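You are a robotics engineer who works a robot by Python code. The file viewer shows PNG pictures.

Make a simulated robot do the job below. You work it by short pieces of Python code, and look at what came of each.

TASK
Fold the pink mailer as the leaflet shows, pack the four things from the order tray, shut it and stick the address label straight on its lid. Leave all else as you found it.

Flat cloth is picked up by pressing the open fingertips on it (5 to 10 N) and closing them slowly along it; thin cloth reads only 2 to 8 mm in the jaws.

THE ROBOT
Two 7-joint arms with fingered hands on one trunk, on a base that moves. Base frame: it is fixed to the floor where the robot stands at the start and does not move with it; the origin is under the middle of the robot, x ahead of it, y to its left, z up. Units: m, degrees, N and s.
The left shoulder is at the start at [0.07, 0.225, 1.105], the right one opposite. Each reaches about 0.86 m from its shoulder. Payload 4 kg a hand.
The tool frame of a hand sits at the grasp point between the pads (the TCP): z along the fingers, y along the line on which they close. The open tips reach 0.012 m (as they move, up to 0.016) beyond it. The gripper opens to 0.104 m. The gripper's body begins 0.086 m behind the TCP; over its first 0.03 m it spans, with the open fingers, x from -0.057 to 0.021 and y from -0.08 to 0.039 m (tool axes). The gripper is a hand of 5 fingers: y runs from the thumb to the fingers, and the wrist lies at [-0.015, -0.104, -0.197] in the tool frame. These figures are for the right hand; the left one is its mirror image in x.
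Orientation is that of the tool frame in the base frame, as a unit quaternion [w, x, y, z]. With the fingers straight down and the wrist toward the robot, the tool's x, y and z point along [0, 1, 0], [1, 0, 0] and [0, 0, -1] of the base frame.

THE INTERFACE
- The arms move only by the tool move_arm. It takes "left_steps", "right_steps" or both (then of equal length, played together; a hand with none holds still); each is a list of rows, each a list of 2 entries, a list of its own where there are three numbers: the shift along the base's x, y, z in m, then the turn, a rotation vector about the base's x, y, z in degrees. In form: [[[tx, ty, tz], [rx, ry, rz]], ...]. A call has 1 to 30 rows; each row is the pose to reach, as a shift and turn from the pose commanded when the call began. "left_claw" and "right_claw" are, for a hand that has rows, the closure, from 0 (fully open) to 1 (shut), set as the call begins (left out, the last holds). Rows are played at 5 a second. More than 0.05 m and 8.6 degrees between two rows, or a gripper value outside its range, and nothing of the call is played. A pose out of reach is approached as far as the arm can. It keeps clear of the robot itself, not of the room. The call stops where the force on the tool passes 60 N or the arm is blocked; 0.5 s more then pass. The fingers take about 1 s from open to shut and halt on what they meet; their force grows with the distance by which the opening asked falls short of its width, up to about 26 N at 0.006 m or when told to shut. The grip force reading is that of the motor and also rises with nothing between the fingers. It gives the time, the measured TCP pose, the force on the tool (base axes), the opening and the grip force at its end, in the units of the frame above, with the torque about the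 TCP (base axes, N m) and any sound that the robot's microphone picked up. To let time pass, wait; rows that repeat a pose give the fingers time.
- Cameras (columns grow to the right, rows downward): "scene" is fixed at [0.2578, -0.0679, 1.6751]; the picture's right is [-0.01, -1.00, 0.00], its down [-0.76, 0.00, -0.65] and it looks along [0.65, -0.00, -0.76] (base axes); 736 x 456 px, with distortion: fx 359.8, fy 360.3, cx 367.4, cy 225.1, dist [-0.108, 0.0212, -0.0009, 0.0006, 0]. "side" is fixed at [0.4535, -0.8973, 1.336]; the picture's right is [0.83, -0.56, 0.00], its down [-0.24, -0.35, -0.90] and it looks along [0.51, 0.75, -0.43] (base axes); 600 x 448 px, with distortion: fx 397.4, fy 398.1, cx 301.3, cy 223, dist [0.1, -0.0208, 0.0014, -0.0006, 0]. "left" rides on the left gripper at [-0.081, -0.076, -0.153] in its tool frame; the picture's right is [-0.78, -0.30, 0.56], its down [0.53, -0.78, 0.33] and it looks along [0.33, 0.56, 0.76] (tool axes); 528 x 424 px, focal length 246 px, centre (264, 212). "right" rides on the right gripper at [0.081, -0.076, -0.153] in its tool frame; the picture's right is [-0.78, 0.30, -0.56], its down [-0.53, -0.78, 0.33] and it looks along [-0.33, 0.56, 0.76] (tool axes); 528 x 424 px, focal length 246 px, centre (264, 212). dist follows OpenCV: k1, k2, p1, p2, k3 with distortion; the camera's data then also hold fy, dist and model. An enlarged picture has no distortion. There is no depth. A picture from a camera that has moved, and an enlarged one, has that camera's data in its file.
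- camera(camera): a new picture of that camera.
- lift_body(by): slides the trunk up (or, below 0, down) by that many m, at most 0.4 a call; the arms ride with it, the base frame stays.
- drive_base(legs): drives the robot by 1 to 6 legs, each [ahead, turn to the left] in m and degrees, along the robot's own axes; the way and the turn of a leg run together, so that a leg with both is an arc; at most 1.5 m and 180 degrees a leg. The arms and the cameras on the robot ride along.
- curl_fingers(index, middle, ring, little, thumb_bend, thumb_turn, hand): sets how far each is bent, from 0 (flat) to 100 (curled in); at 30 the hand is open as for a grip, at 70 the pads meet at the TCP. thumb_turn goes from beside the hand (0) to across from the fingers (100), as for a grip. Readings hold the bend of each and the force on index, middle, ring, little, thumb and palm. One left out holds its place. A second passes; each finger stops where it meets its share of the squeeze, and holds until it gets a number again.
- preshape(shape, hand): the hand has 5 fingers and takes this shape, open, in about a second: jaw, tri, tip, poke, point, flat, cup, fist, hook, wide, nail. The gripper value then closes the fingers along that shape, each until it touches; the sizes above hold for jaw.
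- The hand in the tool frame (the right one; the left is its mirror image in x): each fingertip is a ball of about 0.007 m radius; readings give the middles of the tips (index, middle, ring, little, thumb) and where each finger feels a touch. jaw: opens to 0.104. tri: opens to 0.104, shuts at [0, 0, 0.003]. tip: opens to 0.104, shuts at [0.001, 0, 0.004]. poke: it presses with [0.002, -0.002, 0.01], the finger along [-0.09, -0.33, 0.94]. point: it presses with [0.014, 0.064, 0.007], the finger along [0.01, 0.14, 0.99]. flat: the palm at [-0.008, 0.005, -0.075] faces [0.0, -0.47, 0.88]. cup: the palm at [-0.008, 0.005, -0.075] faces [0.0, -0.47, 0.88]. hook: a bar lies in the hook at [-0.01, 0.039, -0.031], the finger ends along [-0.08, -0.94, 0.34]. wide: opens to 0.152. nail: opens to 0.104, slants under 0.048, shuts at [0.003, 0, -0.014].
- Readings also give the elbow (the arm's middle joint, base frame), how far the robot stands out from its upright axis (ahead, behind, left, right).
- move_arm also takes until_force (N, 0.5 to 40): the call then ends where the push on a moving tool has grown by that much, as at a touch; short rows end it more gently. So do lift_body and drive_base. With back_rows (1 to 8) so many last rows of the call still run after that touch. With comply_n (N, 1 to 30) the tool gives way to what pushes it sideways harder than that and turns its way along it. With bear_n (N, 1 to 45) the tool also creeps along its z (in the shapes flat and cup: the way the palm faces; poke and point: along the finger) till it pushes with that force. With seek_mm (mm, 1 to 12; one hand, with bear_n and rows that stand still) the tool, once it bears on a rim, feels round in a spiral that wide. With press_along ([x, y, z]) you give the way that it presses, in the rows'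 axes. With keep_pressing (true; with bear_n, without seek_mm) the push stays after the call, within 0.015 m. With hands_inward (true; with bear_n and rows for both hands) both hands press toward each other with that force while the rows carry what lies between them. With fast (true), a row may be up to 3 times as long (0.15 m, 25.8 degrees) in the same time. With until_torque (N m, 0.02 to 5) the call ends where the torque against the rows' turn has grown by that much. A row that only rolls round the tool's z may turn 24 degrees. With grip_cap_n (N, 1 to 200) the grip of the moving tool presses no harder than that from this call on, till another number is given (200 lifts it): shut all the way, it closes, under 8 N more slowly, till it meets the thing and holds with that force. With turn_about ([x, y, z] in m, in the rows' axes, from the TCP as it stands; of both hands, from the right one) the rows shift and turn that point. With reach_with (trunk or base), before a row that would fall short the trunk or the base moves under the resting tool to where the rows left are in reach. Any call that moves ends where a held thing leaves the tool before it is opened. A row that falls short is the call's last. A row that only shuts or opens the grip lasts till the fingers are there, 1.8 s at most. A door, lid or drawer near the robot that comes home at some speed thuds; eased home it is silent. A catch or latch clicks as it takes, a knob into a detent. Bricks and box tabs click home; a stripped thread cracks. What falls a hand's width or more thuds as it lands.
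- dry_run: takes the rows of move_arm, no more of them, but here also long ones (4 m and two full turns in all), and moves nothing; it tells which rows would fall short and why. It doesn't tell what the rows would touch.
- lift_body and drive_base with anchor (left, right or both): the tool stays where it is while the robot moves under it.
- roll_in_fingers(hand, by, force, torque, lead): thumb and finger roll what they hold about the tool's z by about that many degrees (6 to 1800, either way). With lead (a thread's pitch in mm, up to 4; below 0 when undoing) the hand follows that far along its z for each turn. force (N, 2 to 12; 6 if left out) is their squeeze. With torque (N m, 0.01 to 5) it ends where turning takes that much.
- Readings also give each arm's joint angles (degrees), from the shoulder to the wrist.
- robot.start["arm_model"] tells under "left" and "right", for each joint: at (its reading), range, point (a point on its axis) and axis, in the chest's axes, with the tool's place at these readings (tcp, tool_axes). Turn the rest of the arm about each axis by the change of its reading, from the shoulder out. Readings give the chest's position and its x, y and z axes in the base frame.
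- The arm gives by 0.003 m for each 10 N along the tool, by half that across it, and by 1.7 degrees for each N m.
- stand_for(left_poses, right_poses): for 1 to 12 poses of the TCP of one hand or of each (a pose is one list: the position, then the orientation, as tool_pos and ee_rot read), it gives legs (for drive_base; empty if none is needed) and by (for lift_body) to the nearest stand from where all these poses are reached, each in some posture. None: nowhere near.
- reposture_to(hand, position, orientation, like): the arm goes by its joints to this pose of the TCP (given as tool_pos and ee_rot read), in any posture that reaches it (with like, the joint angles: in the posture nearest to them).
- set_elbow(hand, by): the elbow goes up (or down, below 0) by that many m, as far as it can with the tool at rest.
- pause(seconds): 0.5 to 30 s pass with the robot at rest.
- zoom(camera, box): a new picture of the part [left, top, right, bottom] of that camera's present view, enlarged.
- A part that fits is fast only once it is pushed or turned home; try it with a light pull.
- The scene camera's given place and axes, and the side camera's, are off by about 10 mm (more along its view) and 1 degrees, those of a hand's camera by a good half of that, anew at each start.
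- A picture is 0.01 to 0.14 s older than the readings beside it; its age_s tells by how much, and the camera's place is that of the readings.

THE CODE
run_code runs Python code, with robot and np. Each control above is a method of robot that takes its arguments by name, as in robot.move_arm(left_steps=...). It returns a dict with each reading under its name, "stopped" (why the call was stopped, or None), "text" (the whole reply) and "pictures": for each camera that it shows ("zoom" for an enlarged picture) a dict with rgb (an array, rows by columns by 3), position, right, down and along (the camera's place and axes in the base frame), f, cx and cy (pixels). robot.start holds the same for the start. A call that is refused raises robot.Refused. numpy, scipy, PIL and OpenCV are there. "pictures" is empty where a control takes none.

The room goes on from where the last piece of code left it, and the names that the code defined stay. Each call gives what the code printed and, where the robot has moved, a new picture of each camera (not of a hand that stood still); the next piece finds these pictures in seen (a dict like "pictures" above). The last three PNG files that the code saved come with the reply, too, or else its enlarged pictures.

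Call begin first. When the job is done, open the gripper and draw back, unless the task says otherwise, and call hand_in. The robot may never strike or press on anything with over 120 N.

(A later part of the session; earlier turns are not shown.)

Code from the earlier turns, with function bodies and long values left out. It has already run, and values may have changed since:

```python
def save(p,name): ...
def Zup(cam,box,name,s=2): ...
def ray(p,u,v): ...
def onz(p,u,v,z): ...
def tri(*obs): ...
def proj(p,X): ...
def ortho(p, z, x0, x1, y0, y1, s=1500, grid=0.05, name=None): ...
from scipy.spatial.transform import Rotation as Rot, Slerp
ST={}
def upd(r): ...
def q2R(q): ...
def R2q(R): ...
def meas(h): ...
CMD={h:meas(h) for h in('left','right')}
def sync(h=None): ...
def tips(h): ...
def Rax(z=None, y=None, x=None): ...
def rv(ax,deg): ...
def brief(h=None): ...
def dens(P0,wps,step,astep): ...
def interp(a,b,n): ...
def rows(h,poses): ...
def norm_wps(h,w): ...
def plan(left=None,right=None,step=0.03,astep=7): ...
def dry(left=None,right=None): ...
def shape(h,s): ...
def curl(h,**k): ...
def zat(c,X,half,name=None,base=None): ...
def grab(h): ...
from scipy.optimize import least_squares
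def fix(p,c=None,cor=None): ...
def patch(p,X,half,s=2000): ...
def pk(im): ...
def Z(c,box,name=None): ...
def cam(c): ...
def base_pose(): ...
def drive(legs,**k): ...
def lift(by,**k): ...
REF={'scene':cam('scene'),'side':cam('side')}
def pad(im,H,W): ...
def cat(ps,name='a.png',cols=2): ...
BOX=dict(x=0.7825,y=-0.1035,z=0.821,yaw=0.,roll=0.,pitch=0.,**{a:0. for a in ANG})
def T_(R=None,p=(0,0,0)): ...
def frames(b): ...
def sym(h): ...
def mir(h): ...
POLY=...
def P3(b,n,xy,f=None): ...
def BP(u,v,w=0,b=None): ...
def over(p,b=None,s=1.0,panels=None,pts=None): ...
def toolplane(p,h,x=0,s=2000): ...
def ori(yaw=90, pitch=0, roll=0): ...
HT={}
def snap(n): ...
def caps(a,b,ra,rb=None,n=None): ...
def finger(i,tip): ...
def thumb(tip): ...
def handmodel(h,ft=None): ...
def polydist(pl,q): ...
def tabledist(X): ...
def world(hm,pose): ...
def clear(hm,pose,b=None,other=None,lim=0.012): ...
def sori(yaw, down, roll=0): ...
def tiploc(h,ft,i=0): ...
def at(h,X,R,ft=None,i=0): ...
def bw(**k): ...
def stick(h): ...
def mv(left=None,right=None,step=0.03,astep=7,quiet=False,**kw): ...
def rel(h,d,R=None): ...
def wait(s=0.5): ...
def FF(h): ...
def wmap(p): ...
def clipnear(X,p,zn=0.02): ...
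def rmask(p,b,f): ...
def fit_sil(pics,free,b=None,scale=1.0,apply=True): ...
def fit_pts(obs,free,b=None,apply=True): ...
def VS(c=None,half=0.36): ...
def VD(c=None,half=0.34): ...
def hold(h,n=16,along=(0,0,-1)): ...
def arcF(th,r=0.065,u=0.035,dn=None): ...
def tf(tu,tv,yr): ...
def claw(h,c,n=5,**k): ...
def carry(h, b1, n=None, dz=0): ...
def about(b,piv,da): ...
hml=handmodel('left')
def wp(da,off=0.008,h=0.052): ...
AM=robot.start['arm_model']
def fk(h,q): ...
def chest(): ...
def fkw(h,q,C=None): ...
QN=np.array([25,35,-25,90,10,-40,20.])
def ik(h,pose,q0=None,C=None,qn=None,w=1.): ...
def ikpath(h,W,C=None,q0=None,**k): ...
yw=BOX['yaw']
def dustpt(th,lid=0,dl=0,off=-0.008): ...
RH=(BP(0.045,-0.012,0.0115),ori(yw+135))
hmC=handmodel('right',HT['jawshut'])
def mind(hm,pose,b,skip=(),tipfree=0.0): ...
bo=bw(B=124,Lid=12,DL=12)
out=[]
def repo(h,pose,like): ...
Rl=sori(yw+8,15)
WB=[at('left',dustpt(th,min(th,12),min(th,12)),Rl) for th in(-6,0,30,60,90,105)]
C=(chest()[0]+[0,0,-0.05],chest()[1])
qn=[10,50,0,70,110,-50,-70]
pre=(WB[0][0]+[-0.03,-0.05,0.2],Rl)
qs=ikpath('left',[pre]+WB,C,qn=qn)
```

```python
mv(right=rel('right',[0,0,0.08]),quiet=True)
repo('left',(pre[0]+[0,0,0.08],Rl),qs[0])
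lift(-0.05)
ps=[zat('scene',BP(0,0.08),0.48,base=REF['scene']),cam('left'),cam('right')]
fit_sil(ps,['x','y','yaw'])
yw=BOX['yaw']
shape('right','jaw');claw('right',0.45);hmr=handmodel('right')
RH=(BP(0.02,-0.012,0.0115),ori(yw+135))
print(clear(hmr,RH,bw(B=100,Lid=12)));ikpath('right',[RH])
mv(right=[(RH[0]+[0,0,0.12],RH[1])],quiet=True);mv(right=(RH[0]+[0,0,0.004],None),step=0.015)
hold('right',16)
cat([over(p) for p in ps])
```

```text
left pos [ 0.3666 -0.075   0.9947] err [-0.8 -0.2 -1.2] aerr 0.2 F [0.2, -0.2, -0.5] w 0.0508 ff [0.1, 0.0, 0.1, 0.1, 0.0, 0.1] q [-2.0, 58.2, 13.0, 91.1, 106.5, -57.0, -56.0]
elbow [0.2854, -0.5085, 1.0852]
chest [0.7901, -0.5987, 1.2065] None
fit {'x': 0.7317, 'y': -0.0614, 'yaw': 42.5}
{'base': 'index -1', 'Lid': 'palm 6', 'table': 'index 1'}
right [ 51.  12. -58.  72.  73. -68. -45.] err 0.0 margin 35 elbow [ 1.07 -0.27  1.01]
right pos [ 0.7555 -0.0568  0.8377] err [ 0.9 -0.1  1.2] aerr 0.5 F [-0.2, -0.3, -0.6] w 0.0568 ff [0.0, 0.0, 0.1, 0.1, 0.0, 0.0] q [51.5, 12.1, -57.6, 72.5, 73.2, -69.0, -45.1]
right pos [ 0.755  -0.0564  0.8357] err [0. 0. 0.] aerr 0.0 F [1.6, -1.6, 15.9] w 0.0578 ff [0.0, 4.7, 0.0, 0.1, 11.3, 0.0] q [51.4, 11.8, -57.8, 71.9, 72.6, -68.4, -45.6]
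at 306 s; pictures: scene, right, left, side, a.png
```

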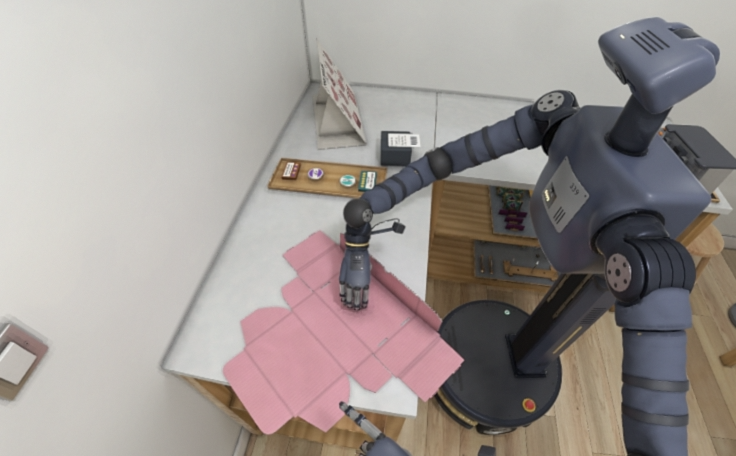

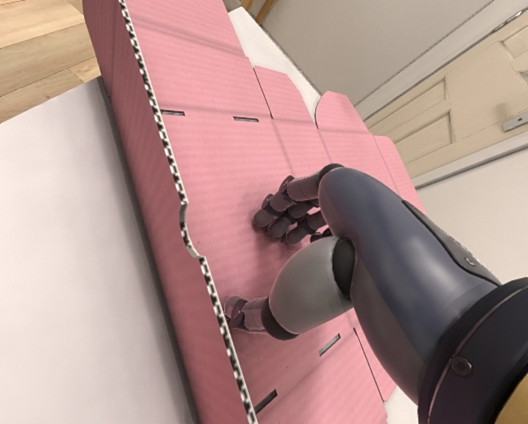

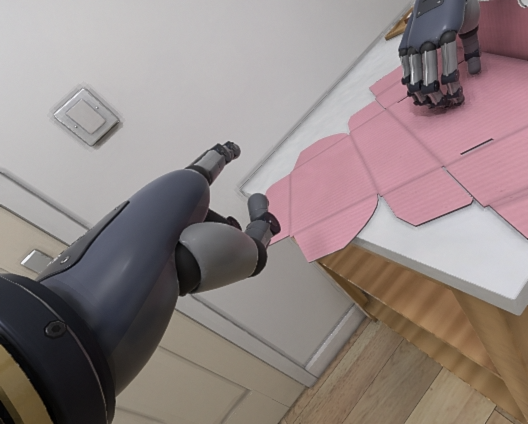

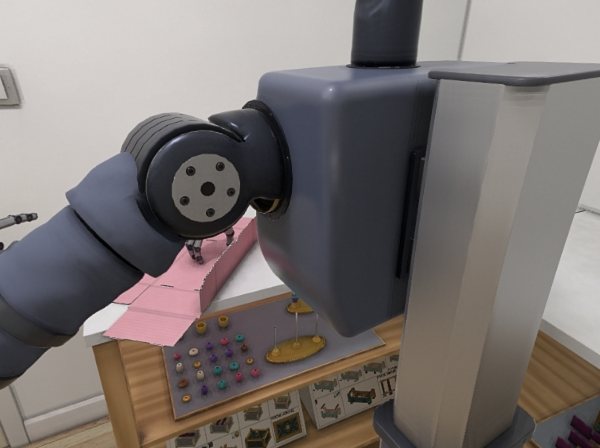

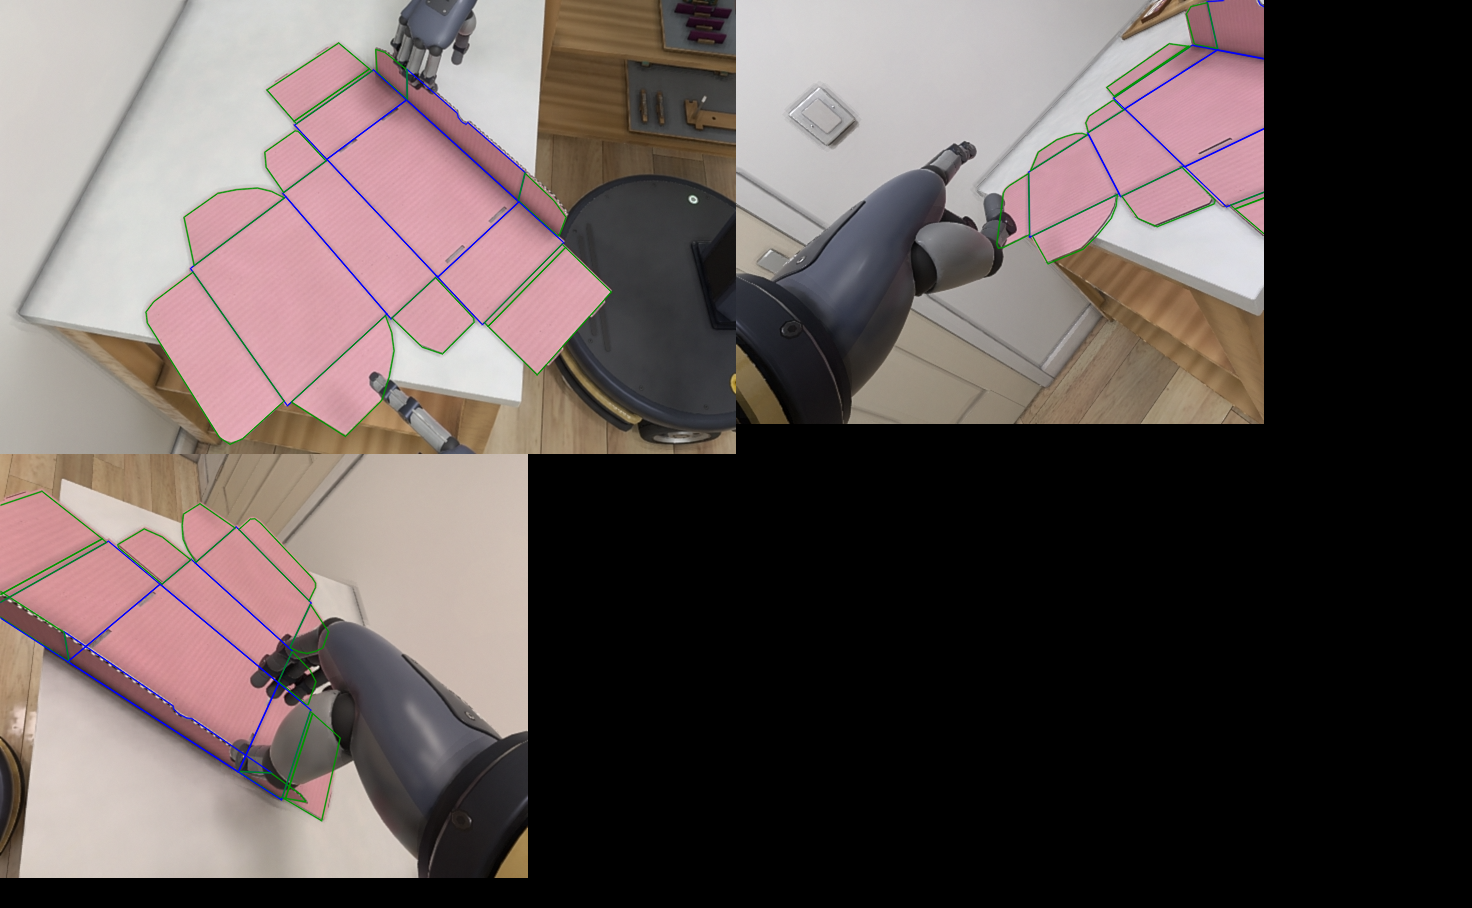

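```python
def dustpt(th,lid=0,dl=0,off=-0.008): return P3(bw(B=th,Lid=lid,DL=dl),'DL',[0.097,0.037,off])[0]
Rl=sori(yw+6,14);hml=handmodel('left');hmr=handmodel('right')
def arcB(th): return at('left',dustpt(th,np.clip(th,0,10),np.clip(th,0,10)),Rl)
w0=arcB(-7);back=-0.06*np.array([np.cos(np.radians(yw)),np.sin(np.radians(yw)),0])
W=[(w0[0]+back+[0,0,0.1],Rl),(w0[0]+back,Rl),w0]
for w in W: print(clear(hml,w,lim=0.03))
mv(left=W[:2]);mv(left=W[2],step=0.012)
for th in(0,10,20,35,50):
    mv(left=arcB(th),step=0.008,quiet=True);wait();print(th,FF('left'),ST['left_finger forces'][0],FF('right'))
brief()
ps=[zat('scene',BP(0,0.08),0.48,base=REF['scene']),cam('left'),cam('right')]
b=fit_sil(ps,['B','Lid','DL','x','y','yaw'],bw(B=50,Lid=10,DL=10))
cat([over(p) for p in ps])
```

```text
{}
{}
{'DL': 'index 1', 'table': 'index 19'}
left pos [ 0.3533 -0.0626  0.7251] err [-1.   1.  -1.2] aerr 0.2 F [-0.5, -0.3, 0.0] w 0.0508 ff [0.1, 0.1, 0.0, 0.0, 0.0, 0.1] q [13.5, 38.4, 3.4, 49.2, 106.8, -63.2, -97.1]
left pos [ 0.3969 -0.0222  0.724 ] err [-1.7  0.9 -2.3] aerr 0.3 F [0.1, 0.1, -0.3] w 0.0508 ff [0.0, 0.1, 0.1, 0.0, 0.0, 0.0] q [18.8, 34.2, -0.4, 48.7, 102.6, -59.0, -94.0]
0 [-0.3  0.  -0.7] 0.3 [ 1.4  0.5 16.1]
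10 [-0.5  1.  -0.8] 1.1 [ 1.5  1.4 16.4]
20 [-1.4  0.5 -1.3] 1.8 [ 2.4  0.5 15.7]
35 [-2.4  2.  -0.1] 2.3 [ 2.6 -0.1 16. ]
50 [-0.5  0.  -1.8] 1.6 [ 0.8 -0.7 15.4]
left pos [ 0.4419 -0.0744  0.896 ] err [-2.7  0.7 -0.7] aerr 0.2 F [-0.5, 0.0, -1.8] w 0.0505 ff [1.6, 0.0, 0.0, 0.0, 0.0, 0.1] q [-1.7, 50.8, 5.3, 97.1, 98.2, -50.0, -53.9]
right pos [ 0.7534 -0.0563  0.8346] err [-1.6  0.1 -1.1] aerr 0.1 F [0.8, -0.7, 15.4] w 0.0567 ff [0.0, 7.4, 0.0, 0.0, 8.4, 0.0] q [51.4, 11.8, -57.7, 72.0, 72.7, -68.4, -45.6]
fit {'B': 50, 'Lid': 8.0, 'DL': 19.5, 'x': 0.7302, 'y': -0.0624, 'yaw': 42.5}
at 322 s; pictures: scene, left, side, a.png
```

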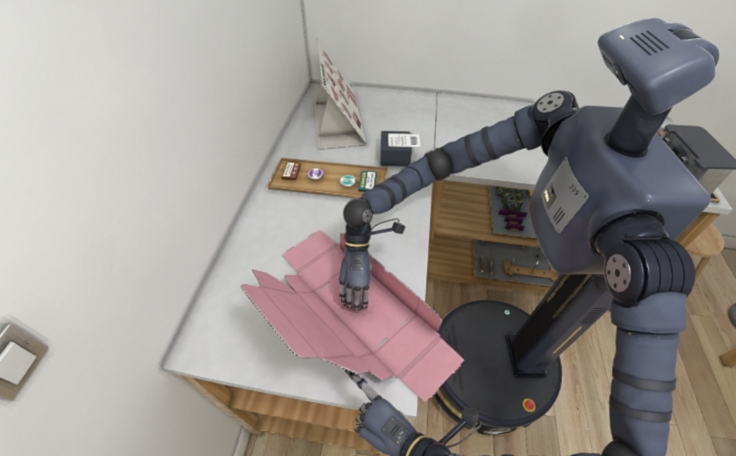

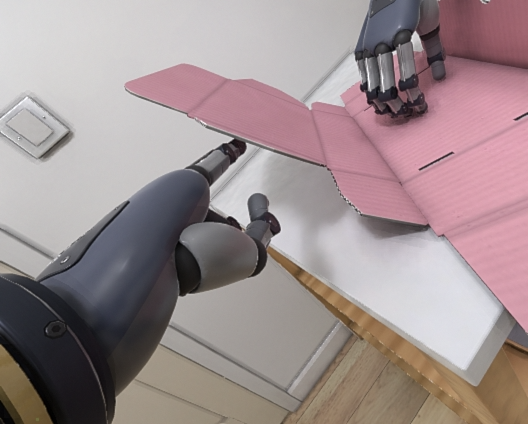

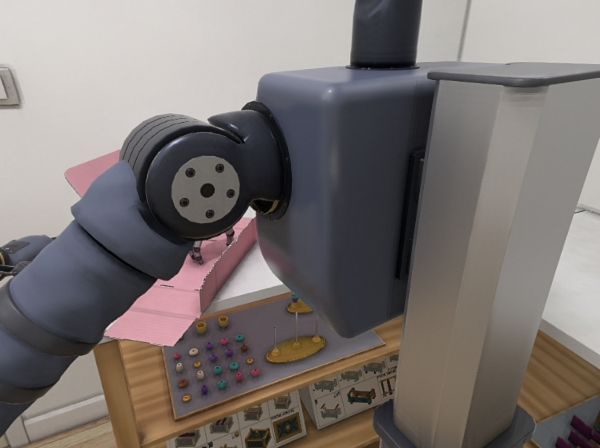

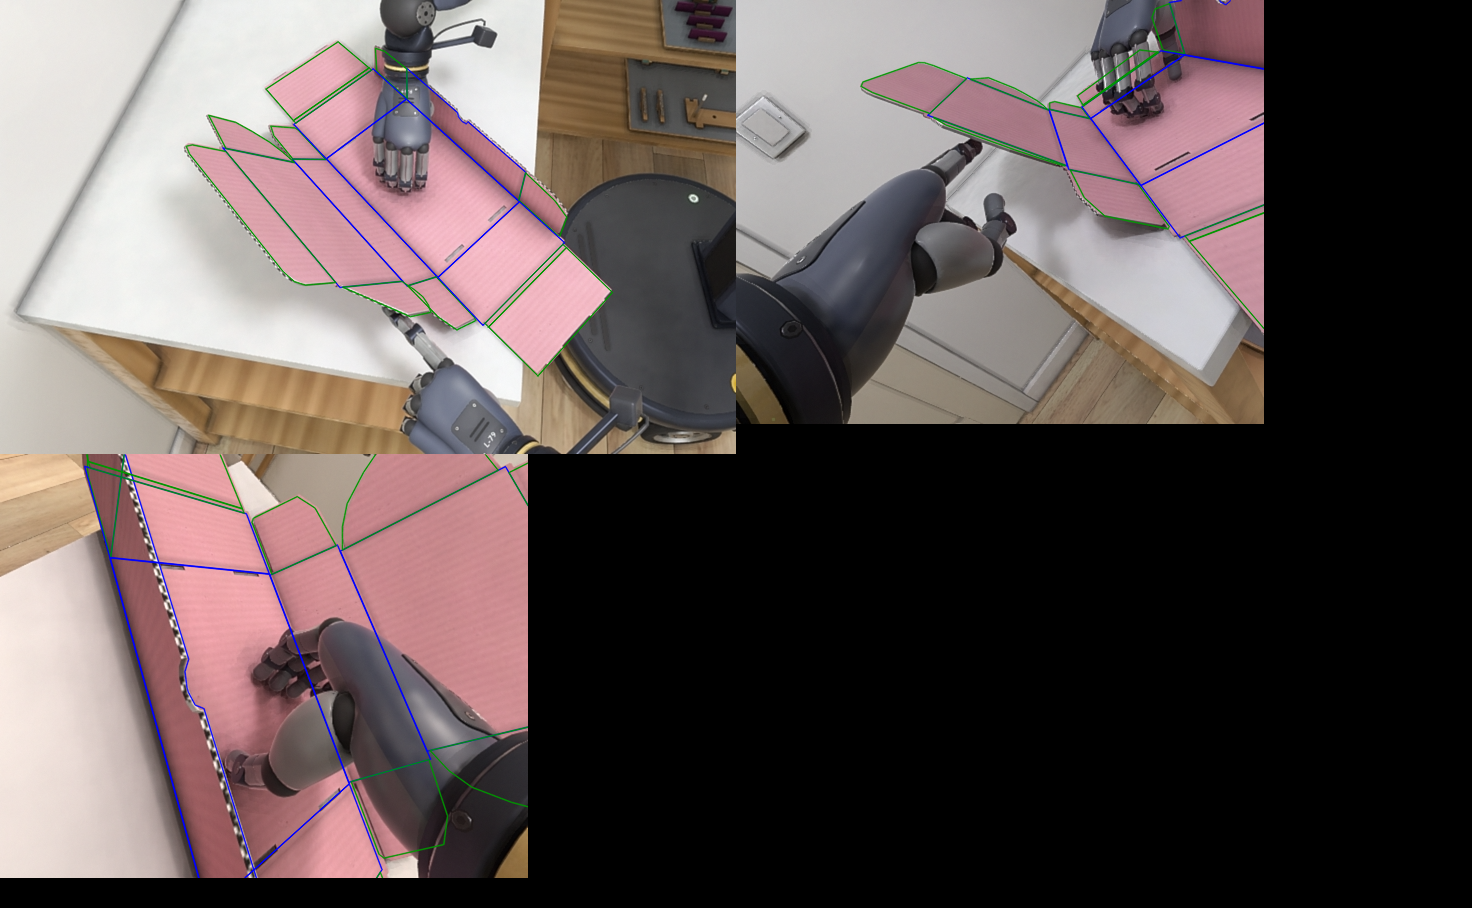

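```python
def dustpt(th,lid=0,dl=0,off=-0.008): return P3(bw(B=th,Lid=lid,DL=dl),'DL',[0.097,0.034,off])[0]
Rl=sori(yw-2,14)
def arcB(th): return at('left',dustpt(th,9,12),Rl)
for th in(62,75,88,100):
    mv(left=arcB(th),step=0.008,quiet=True);wait();print(th,FF('left'),ST['left_finger forces'][0],FF('right'),ST['right_finger forces'])
ps=[zat('scene',BP(0,0.05,0.1),0.42,base=REF['scene']),cam('left'),cam('right')]
b1=fit_sil(ps,['B','Lid','DL'],bw(B=100,Lid=10,DL=10),apply=False)
mv(left=[arcB(t) for t in(88,75,62,52)],step=0.01);wait(1)
ps2=[zat('scene',BP(0,0.05,0.1),0.42,base=REF['scene']),cam('left'),cam('right')]
b=fit_sil(ps2,['B','Lid','DL','x','y','yaw'],bw(B=70,Lid=0,DL=0))
cat([over(p,b1) for p in ps[:2]]+[over(p) for p in ps2[:2]])
```

```text
62 [-1.7  1.6  0.1] 1.5 [ 1.9 -1.3 16.3] [4.1, 2.0, 0.0, 0.0, 10.4, 0.1]
75 [-1.5  1.3  1.4] 1.1 [ 0.9  1.3 16.2] [2.0, 4.5, 0.0, 0.0, 9.4, 0.0]
88 [-0.3  0.8  1.4] 0.9 [ 1.8  0.1 15.4] [1.6, 5.9, 0.1, 0.0, 8.2, 0.0]
100 [-1.4  0.3 -0.5] 1.0 [-0.3 -0.3 15.8] [0.4, 7.0, 0.1, 0.0, 8.5, 0.0]
fit {'B': 99.0, 'Lid': 13.5, 'DL': 19.0}
left pos [ 0.443  -0.0673  0.9017] err [-0.4  1.  -1.9] aerr 0.3 F [-0.1, 0.7, -0.5] w 0.051 ff [0.0, 0.1, 0.0, 0.0, 0.0, 0.0] q [5.8, 50.8, 2.3, 90.5, 103.7, -59.3, -61.9]
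fit {'B': 69.0, 'Lid': -5.0, 'DL': 6.8, 'x': 0.7305, 'y': -0.0614, 'yaw': 42.5}
at 338 s; pictures: scene, left, side, a.png
```

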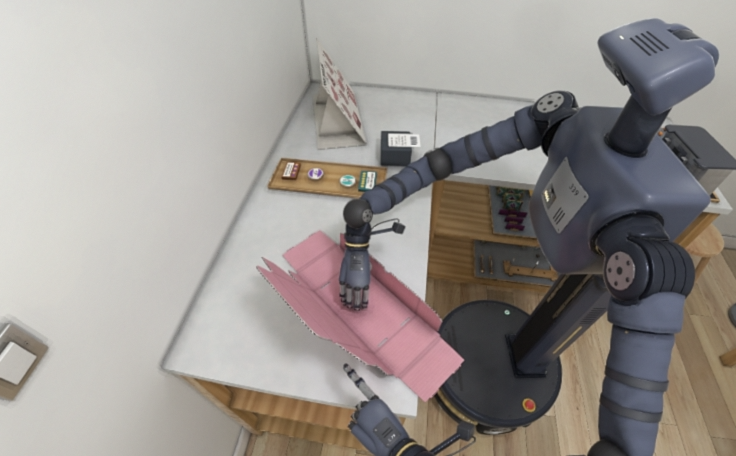

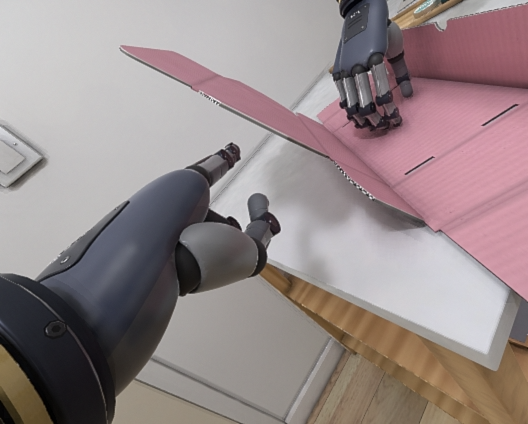

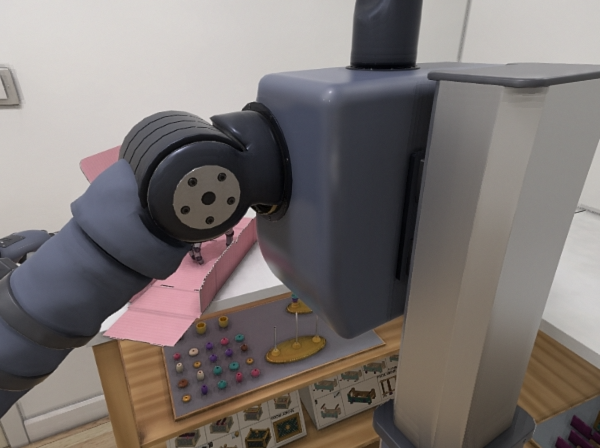

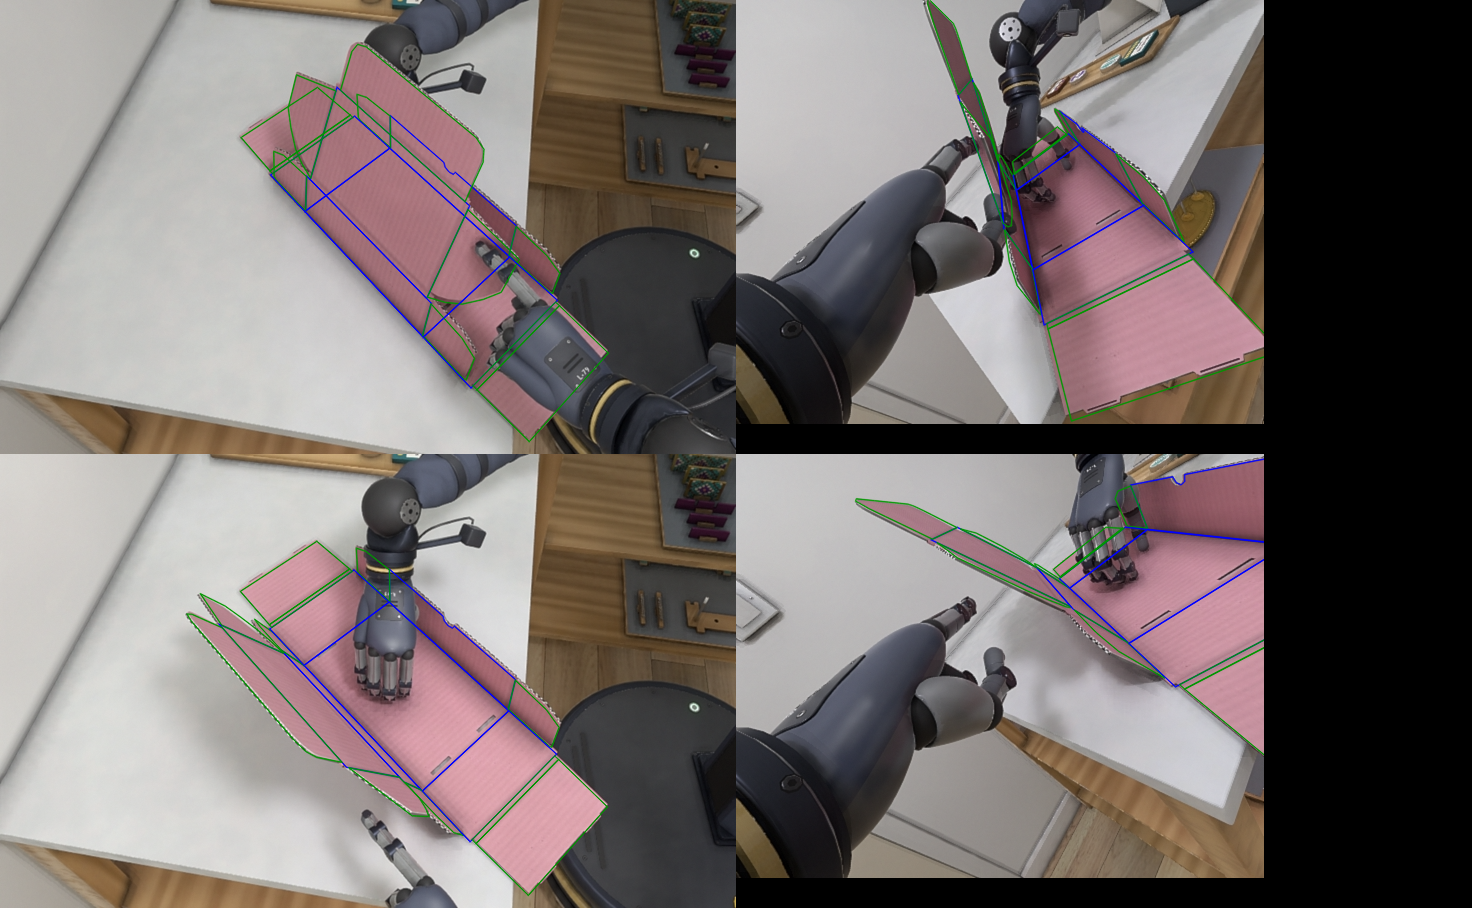

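```python
BOX['Lid']=-3.;BOX['DL']=4.
mv(left=[rel('left',[-0.06,-0.05,0.0]),([0.36,-0.27,0.98],sori(50,20))],right=[rel('right',[0,0,0.03]),rel('right',[0.015,-0.015,0.12])],step=0.02,quiet=True)
shape('right','jaw');claw('right',0.55)
G=(P3(BOX,'F',[-0.03,0.05])[0],ori(BOX['yaw']+90))
mv(right=[(G[0]+[0,0,0.07],G[1])],quiet=True);mv(right=G,step=0.012,quiet=True)
claw('right',1,6,grip_cap_n=14);brief('right')
bT=bw(x=0.79,y=-0.148,yaw=0.)
W=carry('right',bT);ikpath('right',W[-1:],q0=ST['right_joint angles']);print(dry(right=W))
```

```text
right pos [ 0.8058 -0.1009  0.8619] err [ 0.6 -2.4 -9.1] aerr 0.4 F [-0.1, -0.3, 0.1] w 0.0001 ff [6.8, 2.0, 2.2, 0.5, 11.5, 0.0] q [41.8, 25.1, -57.3, 106.0, 38.1, -71.1, 19.2]
right [  67.   24. -100.  130.   26. -100.  105.] err 0.0 margin 14 elbow [ 1.14 -0.25  1.08]
every row is in reach
right fingertips at the last pose, as now bent (base frame): [[0.815, -0.223, 0.856], [0.832, -0.223, 0.857], [0.849, -0.224, 0.859], [0.864, -0.224, 0.872], [0.821, -0.236, 0.858]]
at 351 s; pictures: scene, right, left, side
```

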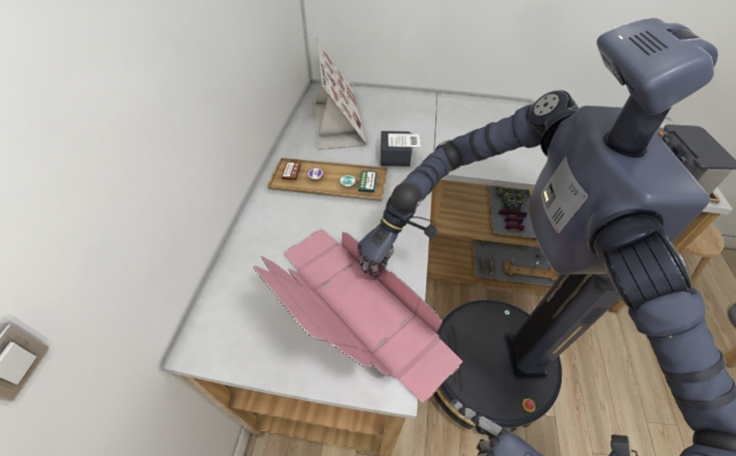

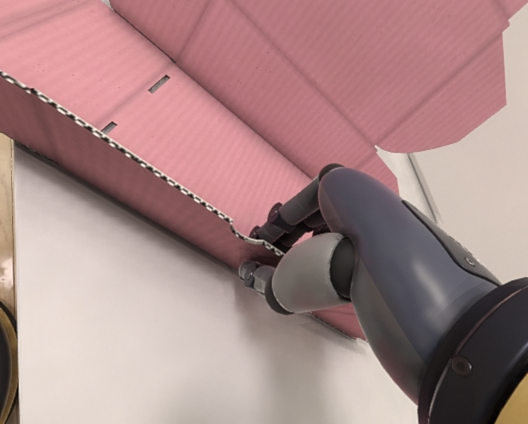

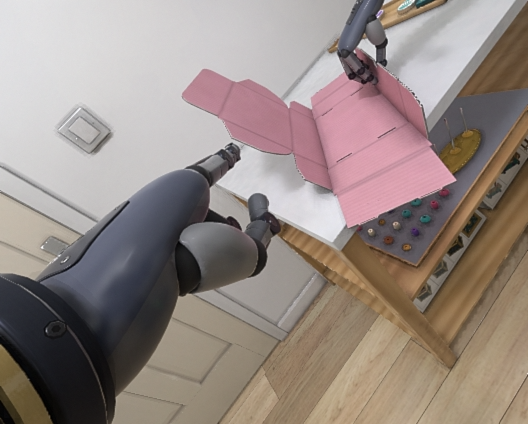

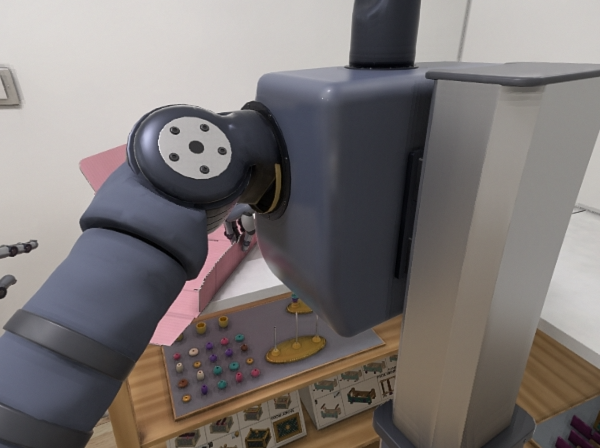

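```python
sync('right')
def unhold(h,d=(0,0,0.03)):
    mv(**{h:rel(h,d)},step=0.012,quiet=True);wait();sync(h)
ps=[VS(half=0.42),cam('left')];fit_sil(ps,['x','y','yaw'])
W=carry('right',bT);mv(right=W);BOX.update(x=bT['x'],y=bT['y'],yaw=5.)
ps=[VS(half=0.42),cam('left'),cam('right')]
fit_sil(ps,['x','y','yaw'],scale=2);fit_sil(ps,['x','y','yaw','B','Lid','DL'])
cat([over(p) for p in ps])
```

```text
fit {'x': 0.726, 'y': -0.0584, 'yaw': 42.6}
right pos [ 0.8197 -0.2329  0.8601] err [-0.2  0.5 -1.8] aerr 0.3 F [-0.3, -0.3, 0.5] w 0.0001 ff [7.0, 2.6, 2.1, 0.4, 12.2, 0.0] q [24.0, 18.6, -64.3, 130.5, -3.8, -107.4, 64.0]
fit {'x': 0.7825, 'y': -0.1485, 'yaw': 0.6}
fit {'x': 0.7905, 'y': -0.1525, 'yaw': -0.5, 'B': 61.0, 'Lid': -3.2, 'DL': 9.8}
at 353 s; pictures: scene, right, side, a.png
```

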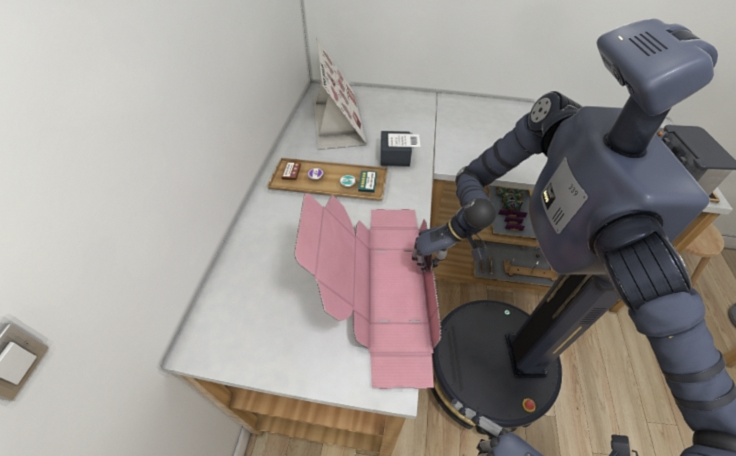

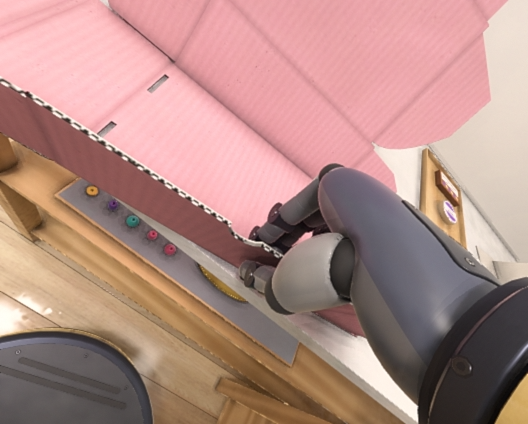

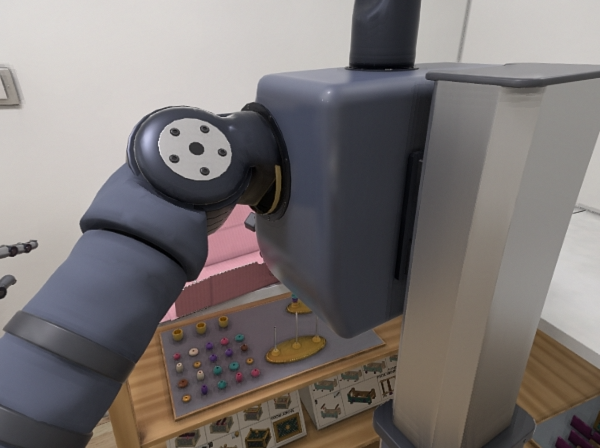

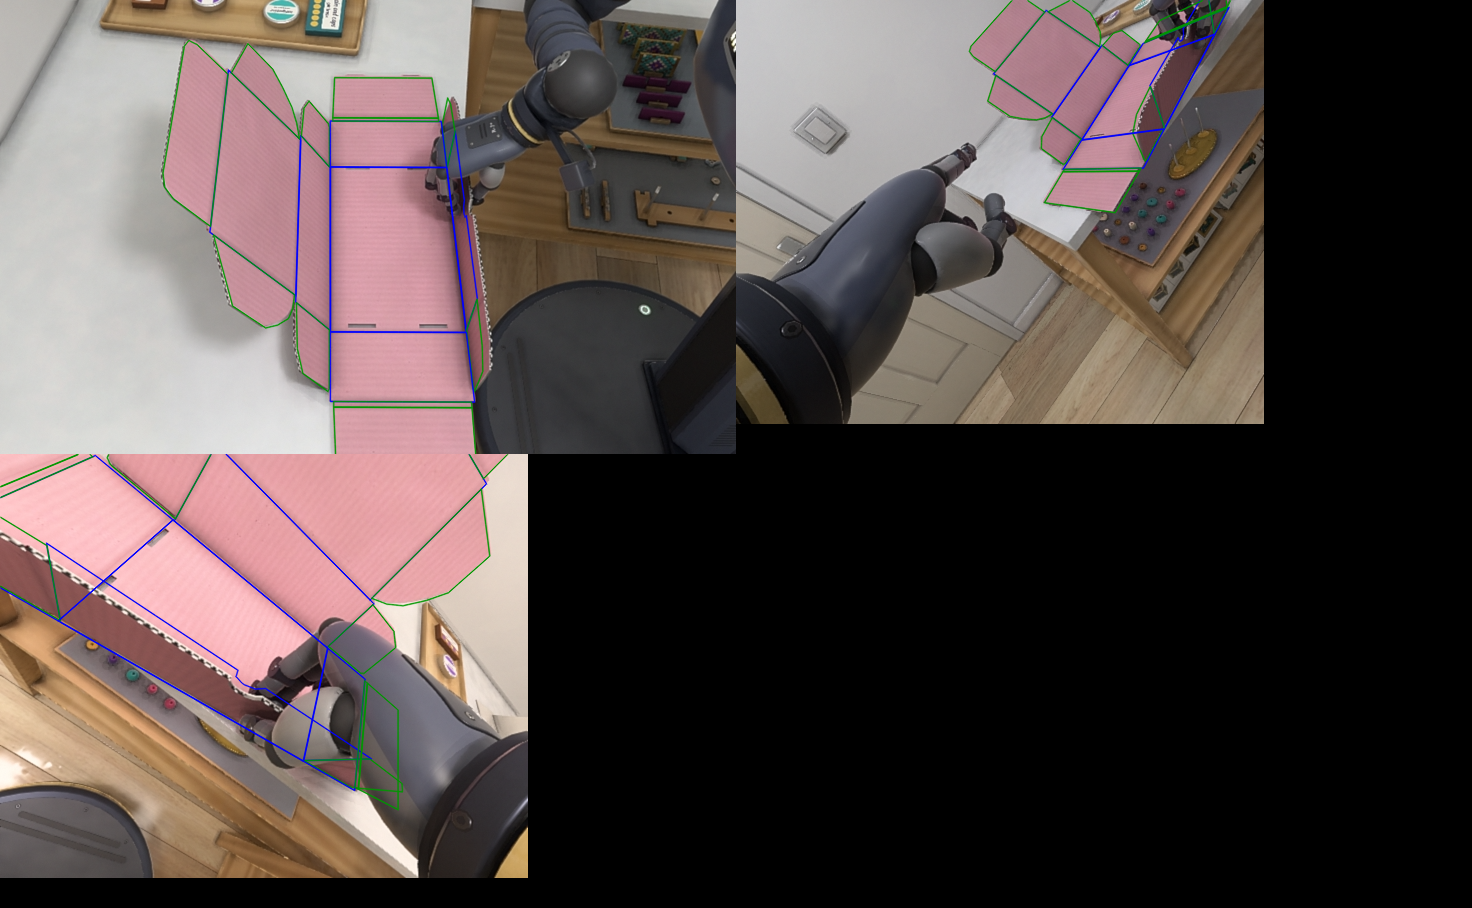

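```python
claw('right',0.55);mv(right=[rel('right',[0,0,0.07]),([0.96,-0.22,0.97],ori(130,5))],step=0.02)
mv(left=([0.47,-0.22,0.98],ori(40,15)))
for i in range(2):
    ps=[VS(half=0.42),cam('left'),cam('right')]
    print(ST['time']);fit_sil(ps,['x','y','yaw','F','B','Lid','DL','DR'])
    if i==0: wait(15)
cat([over(p) for p in ps])
```

```text
>> right hand out of reach, approached as far as the arm can: row 8 (row 8: joint 4 at its end (1 is at the shoulder); short by 0.018 m and 5.0 degrees)
right pos [ 0.8725 -0.2253  0.9452] err [-87.5  -5.3 -24.8] aerr 25.1 F [-0.3, 0.0, 0.4] w 0.0459 ff [0.0, 0.1, 0.0, 0.1, 0.0, 0.1] q [11.7, 7.4, -31.5, 143.8, 1.7, -112.7, 19.4]
left pos [ 0.4708 -0.2188  0.9791] err [ 0.8  1.2 -0.9] aerr 0.4 F [0.3, 0.3, -0.1] w 0.051 ff [0.0, 0.1, 0.0, 0.0, 0.1, 0.0] q [-37.7, 61.9, 40.5, 127.2, 101.1, -59.1, -37.3]
359.0
fit {'x': 0.7925, 'y': -0.1525, 'yaw': -1.1, 'F': 83.0, 'B': 61.0, 'Lid': -3.2, 'DL': 9.8, 'DR': -2.0}
374.0
fit {'x': 0.7915, 'y': -0.1515, 'yaw': -1.1, 'F': 82.2, 'B': 60.8, 'Lid': -2.2, 'DL': 10.2, 'DR': -1.8}
at 374 s; pictures: scene, right, left, side, a.png
```

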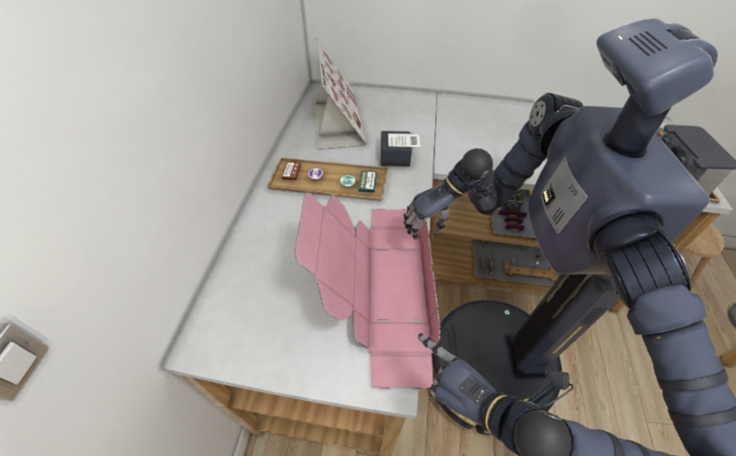

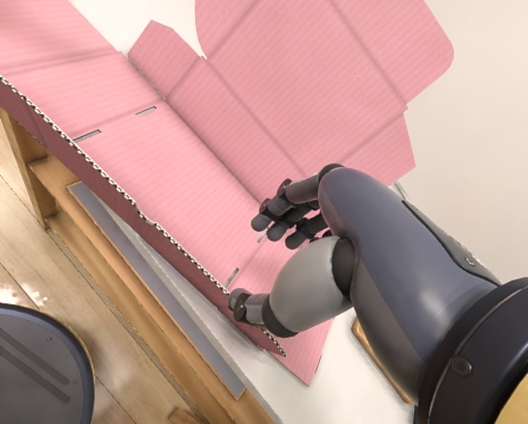

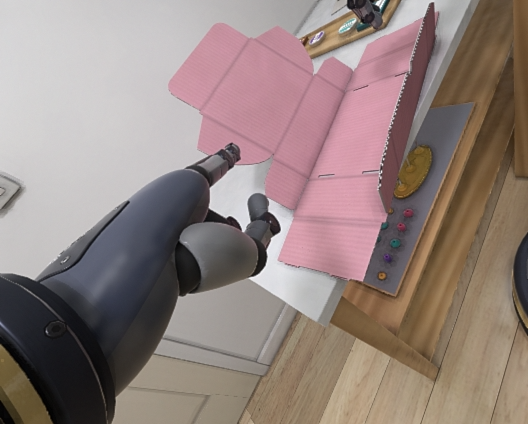

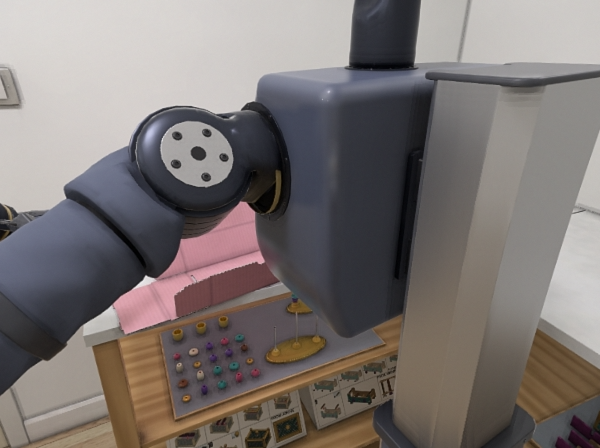

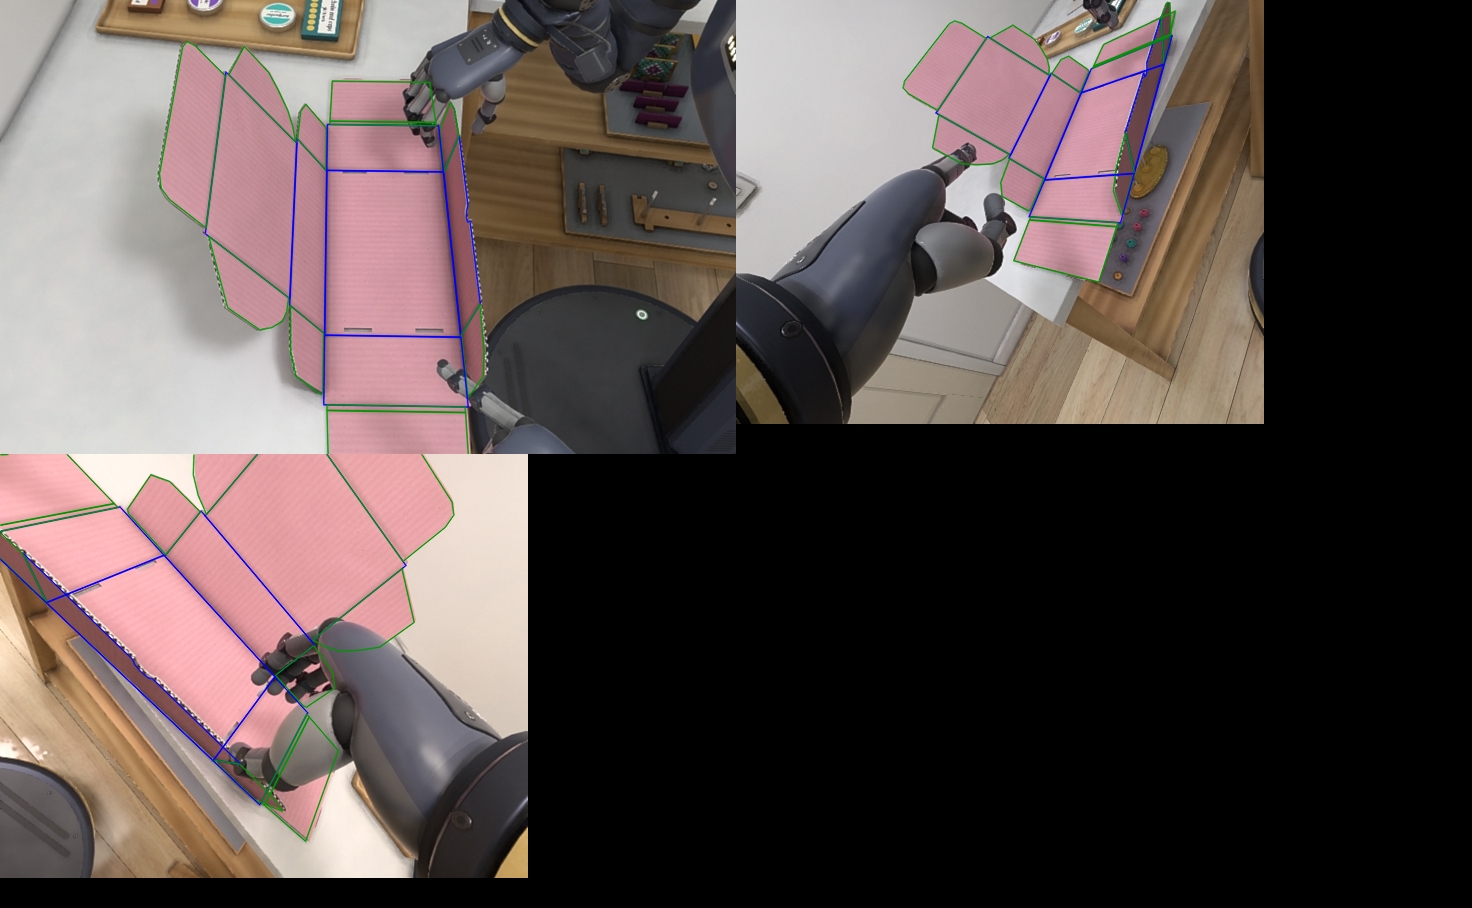

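```python
def mv(left=None,right=None,step=0.03,astep=7,quiet=False,**kw):
    P=plan(left,right,step,astep);N=len(next(iter(P.values())))
    for i in range(0,N,30):
        a={h+'_steps':rows(h,P[h][i:i+30]) for h in P}
        r=upd(robot.move_arm(**a,**kw))
        for h in P: CMD[h]=P[h][i:i+30][-1]
        extra=[l for l in r['text'].split('\n') if not l.startswith(('time:','left_','right_','trunk travel','robot x','stands out','chest ','stops so far','stopped in')) and 'joints allow a turn' not in l]
        if extra: print('   >>',' | '.join(extra))
        bad=r['stopped'] or 'out of reach' in r['text']
        if bad or 'bear_n' in kw or 'comply_n' in kw:
            if r['stopped']: print('STOPPED',r['stopped'][:110])
            for h in P: sync(h)
            if bad:
                if not quiet or True:
                    for h in P: brief(h)
                if 'until_force' in kw and r['stopped'] and 'as much as was asked' in r['stopped']: return r
                if 'until_torque' in kw: return r
                raise RuntimeError('move ended early')
    if not quiet:
        for h in P: brief(h)
    return r
sync()
yw=BOX['yaw'];hml=handmodel('left');hmr=handmodel('right')
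Rl=sori(yw+2,14)
def arcB(th): return at('left',dustpt(th,9,12),Rl)
RH=(BP(0.228,-0.015,0.0125),ori(yw+165))
print(clear(hmr,RH,bw(B=130,Lid=14),lim=0.02))
for th in(45,90,128):print(clear(hml,arcB(th),bw(B=max(th,61),Lid=12,DL=19)))
for dz in(0,0.05):
    C=(chest()[0]+[0,0,dz],chest()[1]);ikpath('left',[arcB(t) for t in(45,70,100,128)],C,q0=ST['left_joint angles'],qn=[10,50,0,70,110,-50,-70]);ikpath('right',[(RH[0]+[0,0,0.12],RH[1]),RH],C)
```

```text
{'DR': 'index 13', 'eBR': 'ring 6', 'SR': 'index 1', 'IR': 'middle 0', 'table': 'middle 2'}
{}
{'DL': 'index 9'}
{'DL': 'index 9'}
left [  70.   19.  -50.    8.  117.  -94. -109.] err 1.1 margin 6 elbow [ 0.48 -0.22  1.11]
left [ 49.  39. -38.  61. 116. -85. -83.] err 0.0 margin 30 elbow [ 0.37 -0.31  1.05]
left [ 30.  49. -25.  87. 116. -79. -75.] err 0.0 margin 36 elbow [ 0.33 -0.4   1.02]
left [ 11.  55. -19.  99. 117. -73. -80.] err 0.0 margin 42 elbow [ 0.3  -0.47  1.02]
right [ 27.  53. -21. 117.  86. -84. -34.] err 0.0 margin 27 elbow [ 1.28 -0.43  1.03]
right [ 12.  44. -18. 109.  74. -78. -48.] err 0.0 margin 35 elbow [ 1.24 -0.47  0.97]
left [  66.   19.  -63.    7.  130.  -88. -113.] err 11.1 margin 5 elbow [ 0.48 -0.23  1.14]
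left [ 51.  40. -50.  54. 124. -80. -93.] err 0.0 margin 35 elbow [ 0.37 -0.31  1.1 ]
left [ 33.  52. -40.  82. 123. -72. -86.] err 0.0 margin 41 elbow [ 0.32 -0.39  1.09]
left [ 17.  58. -35.  93. 124. -65. -91.] err 0.0 margin 40 elbow [ 0.29 -0.45  1.08]
right [ 25.  56. -28. 115.  85. -73. -39.] err 0.0 margin 29 elbow [ 1.29 -0.44  1.09]
right [ 12.  46. -26. 103.  75. -68. -52.] err 0.0 margin 41 elbow [ 1.25 -0.47  1.03]
at 374 s; pictures: none, as the robot has not moved
```

```python
RH=(BP(0.235,-0.02,0.0125),ori(yw+165))
mv(right=[(CMD['right'][0]+[0.03,0.05,0.02],None),(RH[0]+[0,0,0.12],RH[1])]);mv(right=(RH[0]+[0,0,0.005],None),step=0.015)
hold('right',18)
def arcB(th): return at('left',dustpt(th,9,12),sori(yw+np.interp(th,[50,75],[12,2]),14))
w0=arcB(50);bk=rv('z',12).apply([-0.06,0,0])
W=[(w0[0]+bk+[0,-0.05,0.0],w0[1]),(w0[0]+bk,None),w0]
print([clear(hml,w) for w in norm_wps('left',W)]);print(dry(left=W+[arcB(t) for t in(60,80,100,125)]))
mv(left=W[:2]);mv(left=W[2],step=0.012)
cat([over(p) for p in [VS(half=0.42),cam('left')]])
```

```text
right pos [ 1.0254 -0.1748  0.954 ] err [-0.7  1.2  0.5] aerr 0.6 F [0.6, -0.7, -0.4] w 0.0459 ff [0.1, 0.0, 0.0, 0.0, 0.0, 0.0] q [21.0, 41.1, -6.2, 117.6, 80.0, -97.3, -36.7]
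right pos [ 1.0259 -0.1764  0.8381] err [-0.2 -0.4 -0.4] aerr 0.8 F [-0.6, -0.4, 0.1] w 0.0459 ff [0.0, 0.0, 0.0, 0.0, 0.1, 0.0] q [8.9, 38.7, -9.4, 110.1, 71.8, -84.9, -50.3]
right pos [ 1.0248 -0.1769  0.835 ] err [0. 0. 0.] aerr 0.0 F [1.2, -1.3, 17.8] w 0.047 ff [1.8, 0.6, 0.0, 0.0, 16.5, 0.1] q [9.1, 38.6, -10.2, 109.6, 71.0, -84.4, -50.6]
[{}, {}, {'DL': 'index 3'}]
every row is in reach
left fingertips at the last pose, as now bent (base frame): [[0.646, -0.183, 0.955], [0.539, -0.164, 0.939], [0.534, -0.148, 0.942], [0.532, -0.136, 0.945], [0.588, -0.19, 0.926]]
left pos [0.5163 0.0114 0.9006] err [-1.6 -1.9  2.1] aerr 0.5 F [0.8, 0.1, 0.7] w 0.051 ff [0.0, 0.0, 0.0, 0.0, 0.1, 0.0] q [47.0, 36.9, -25.9, 50.3, 107.4, -85.9, -86.3]
left pos [0.5756 0.0267 0.8993] err [-1.   0.9  0.8] aerr 0.3 F [0.2, -0.6, 1.0] w 0.051 ff [0.0, 0.0, 0.1, 0.1, 0.0, 0.0] q [47.0, 32.0, -27.2, 53.7, 104.2, -80.6, -81.9]
at 386 s; pictures: scene, right, left, side, a.png
```

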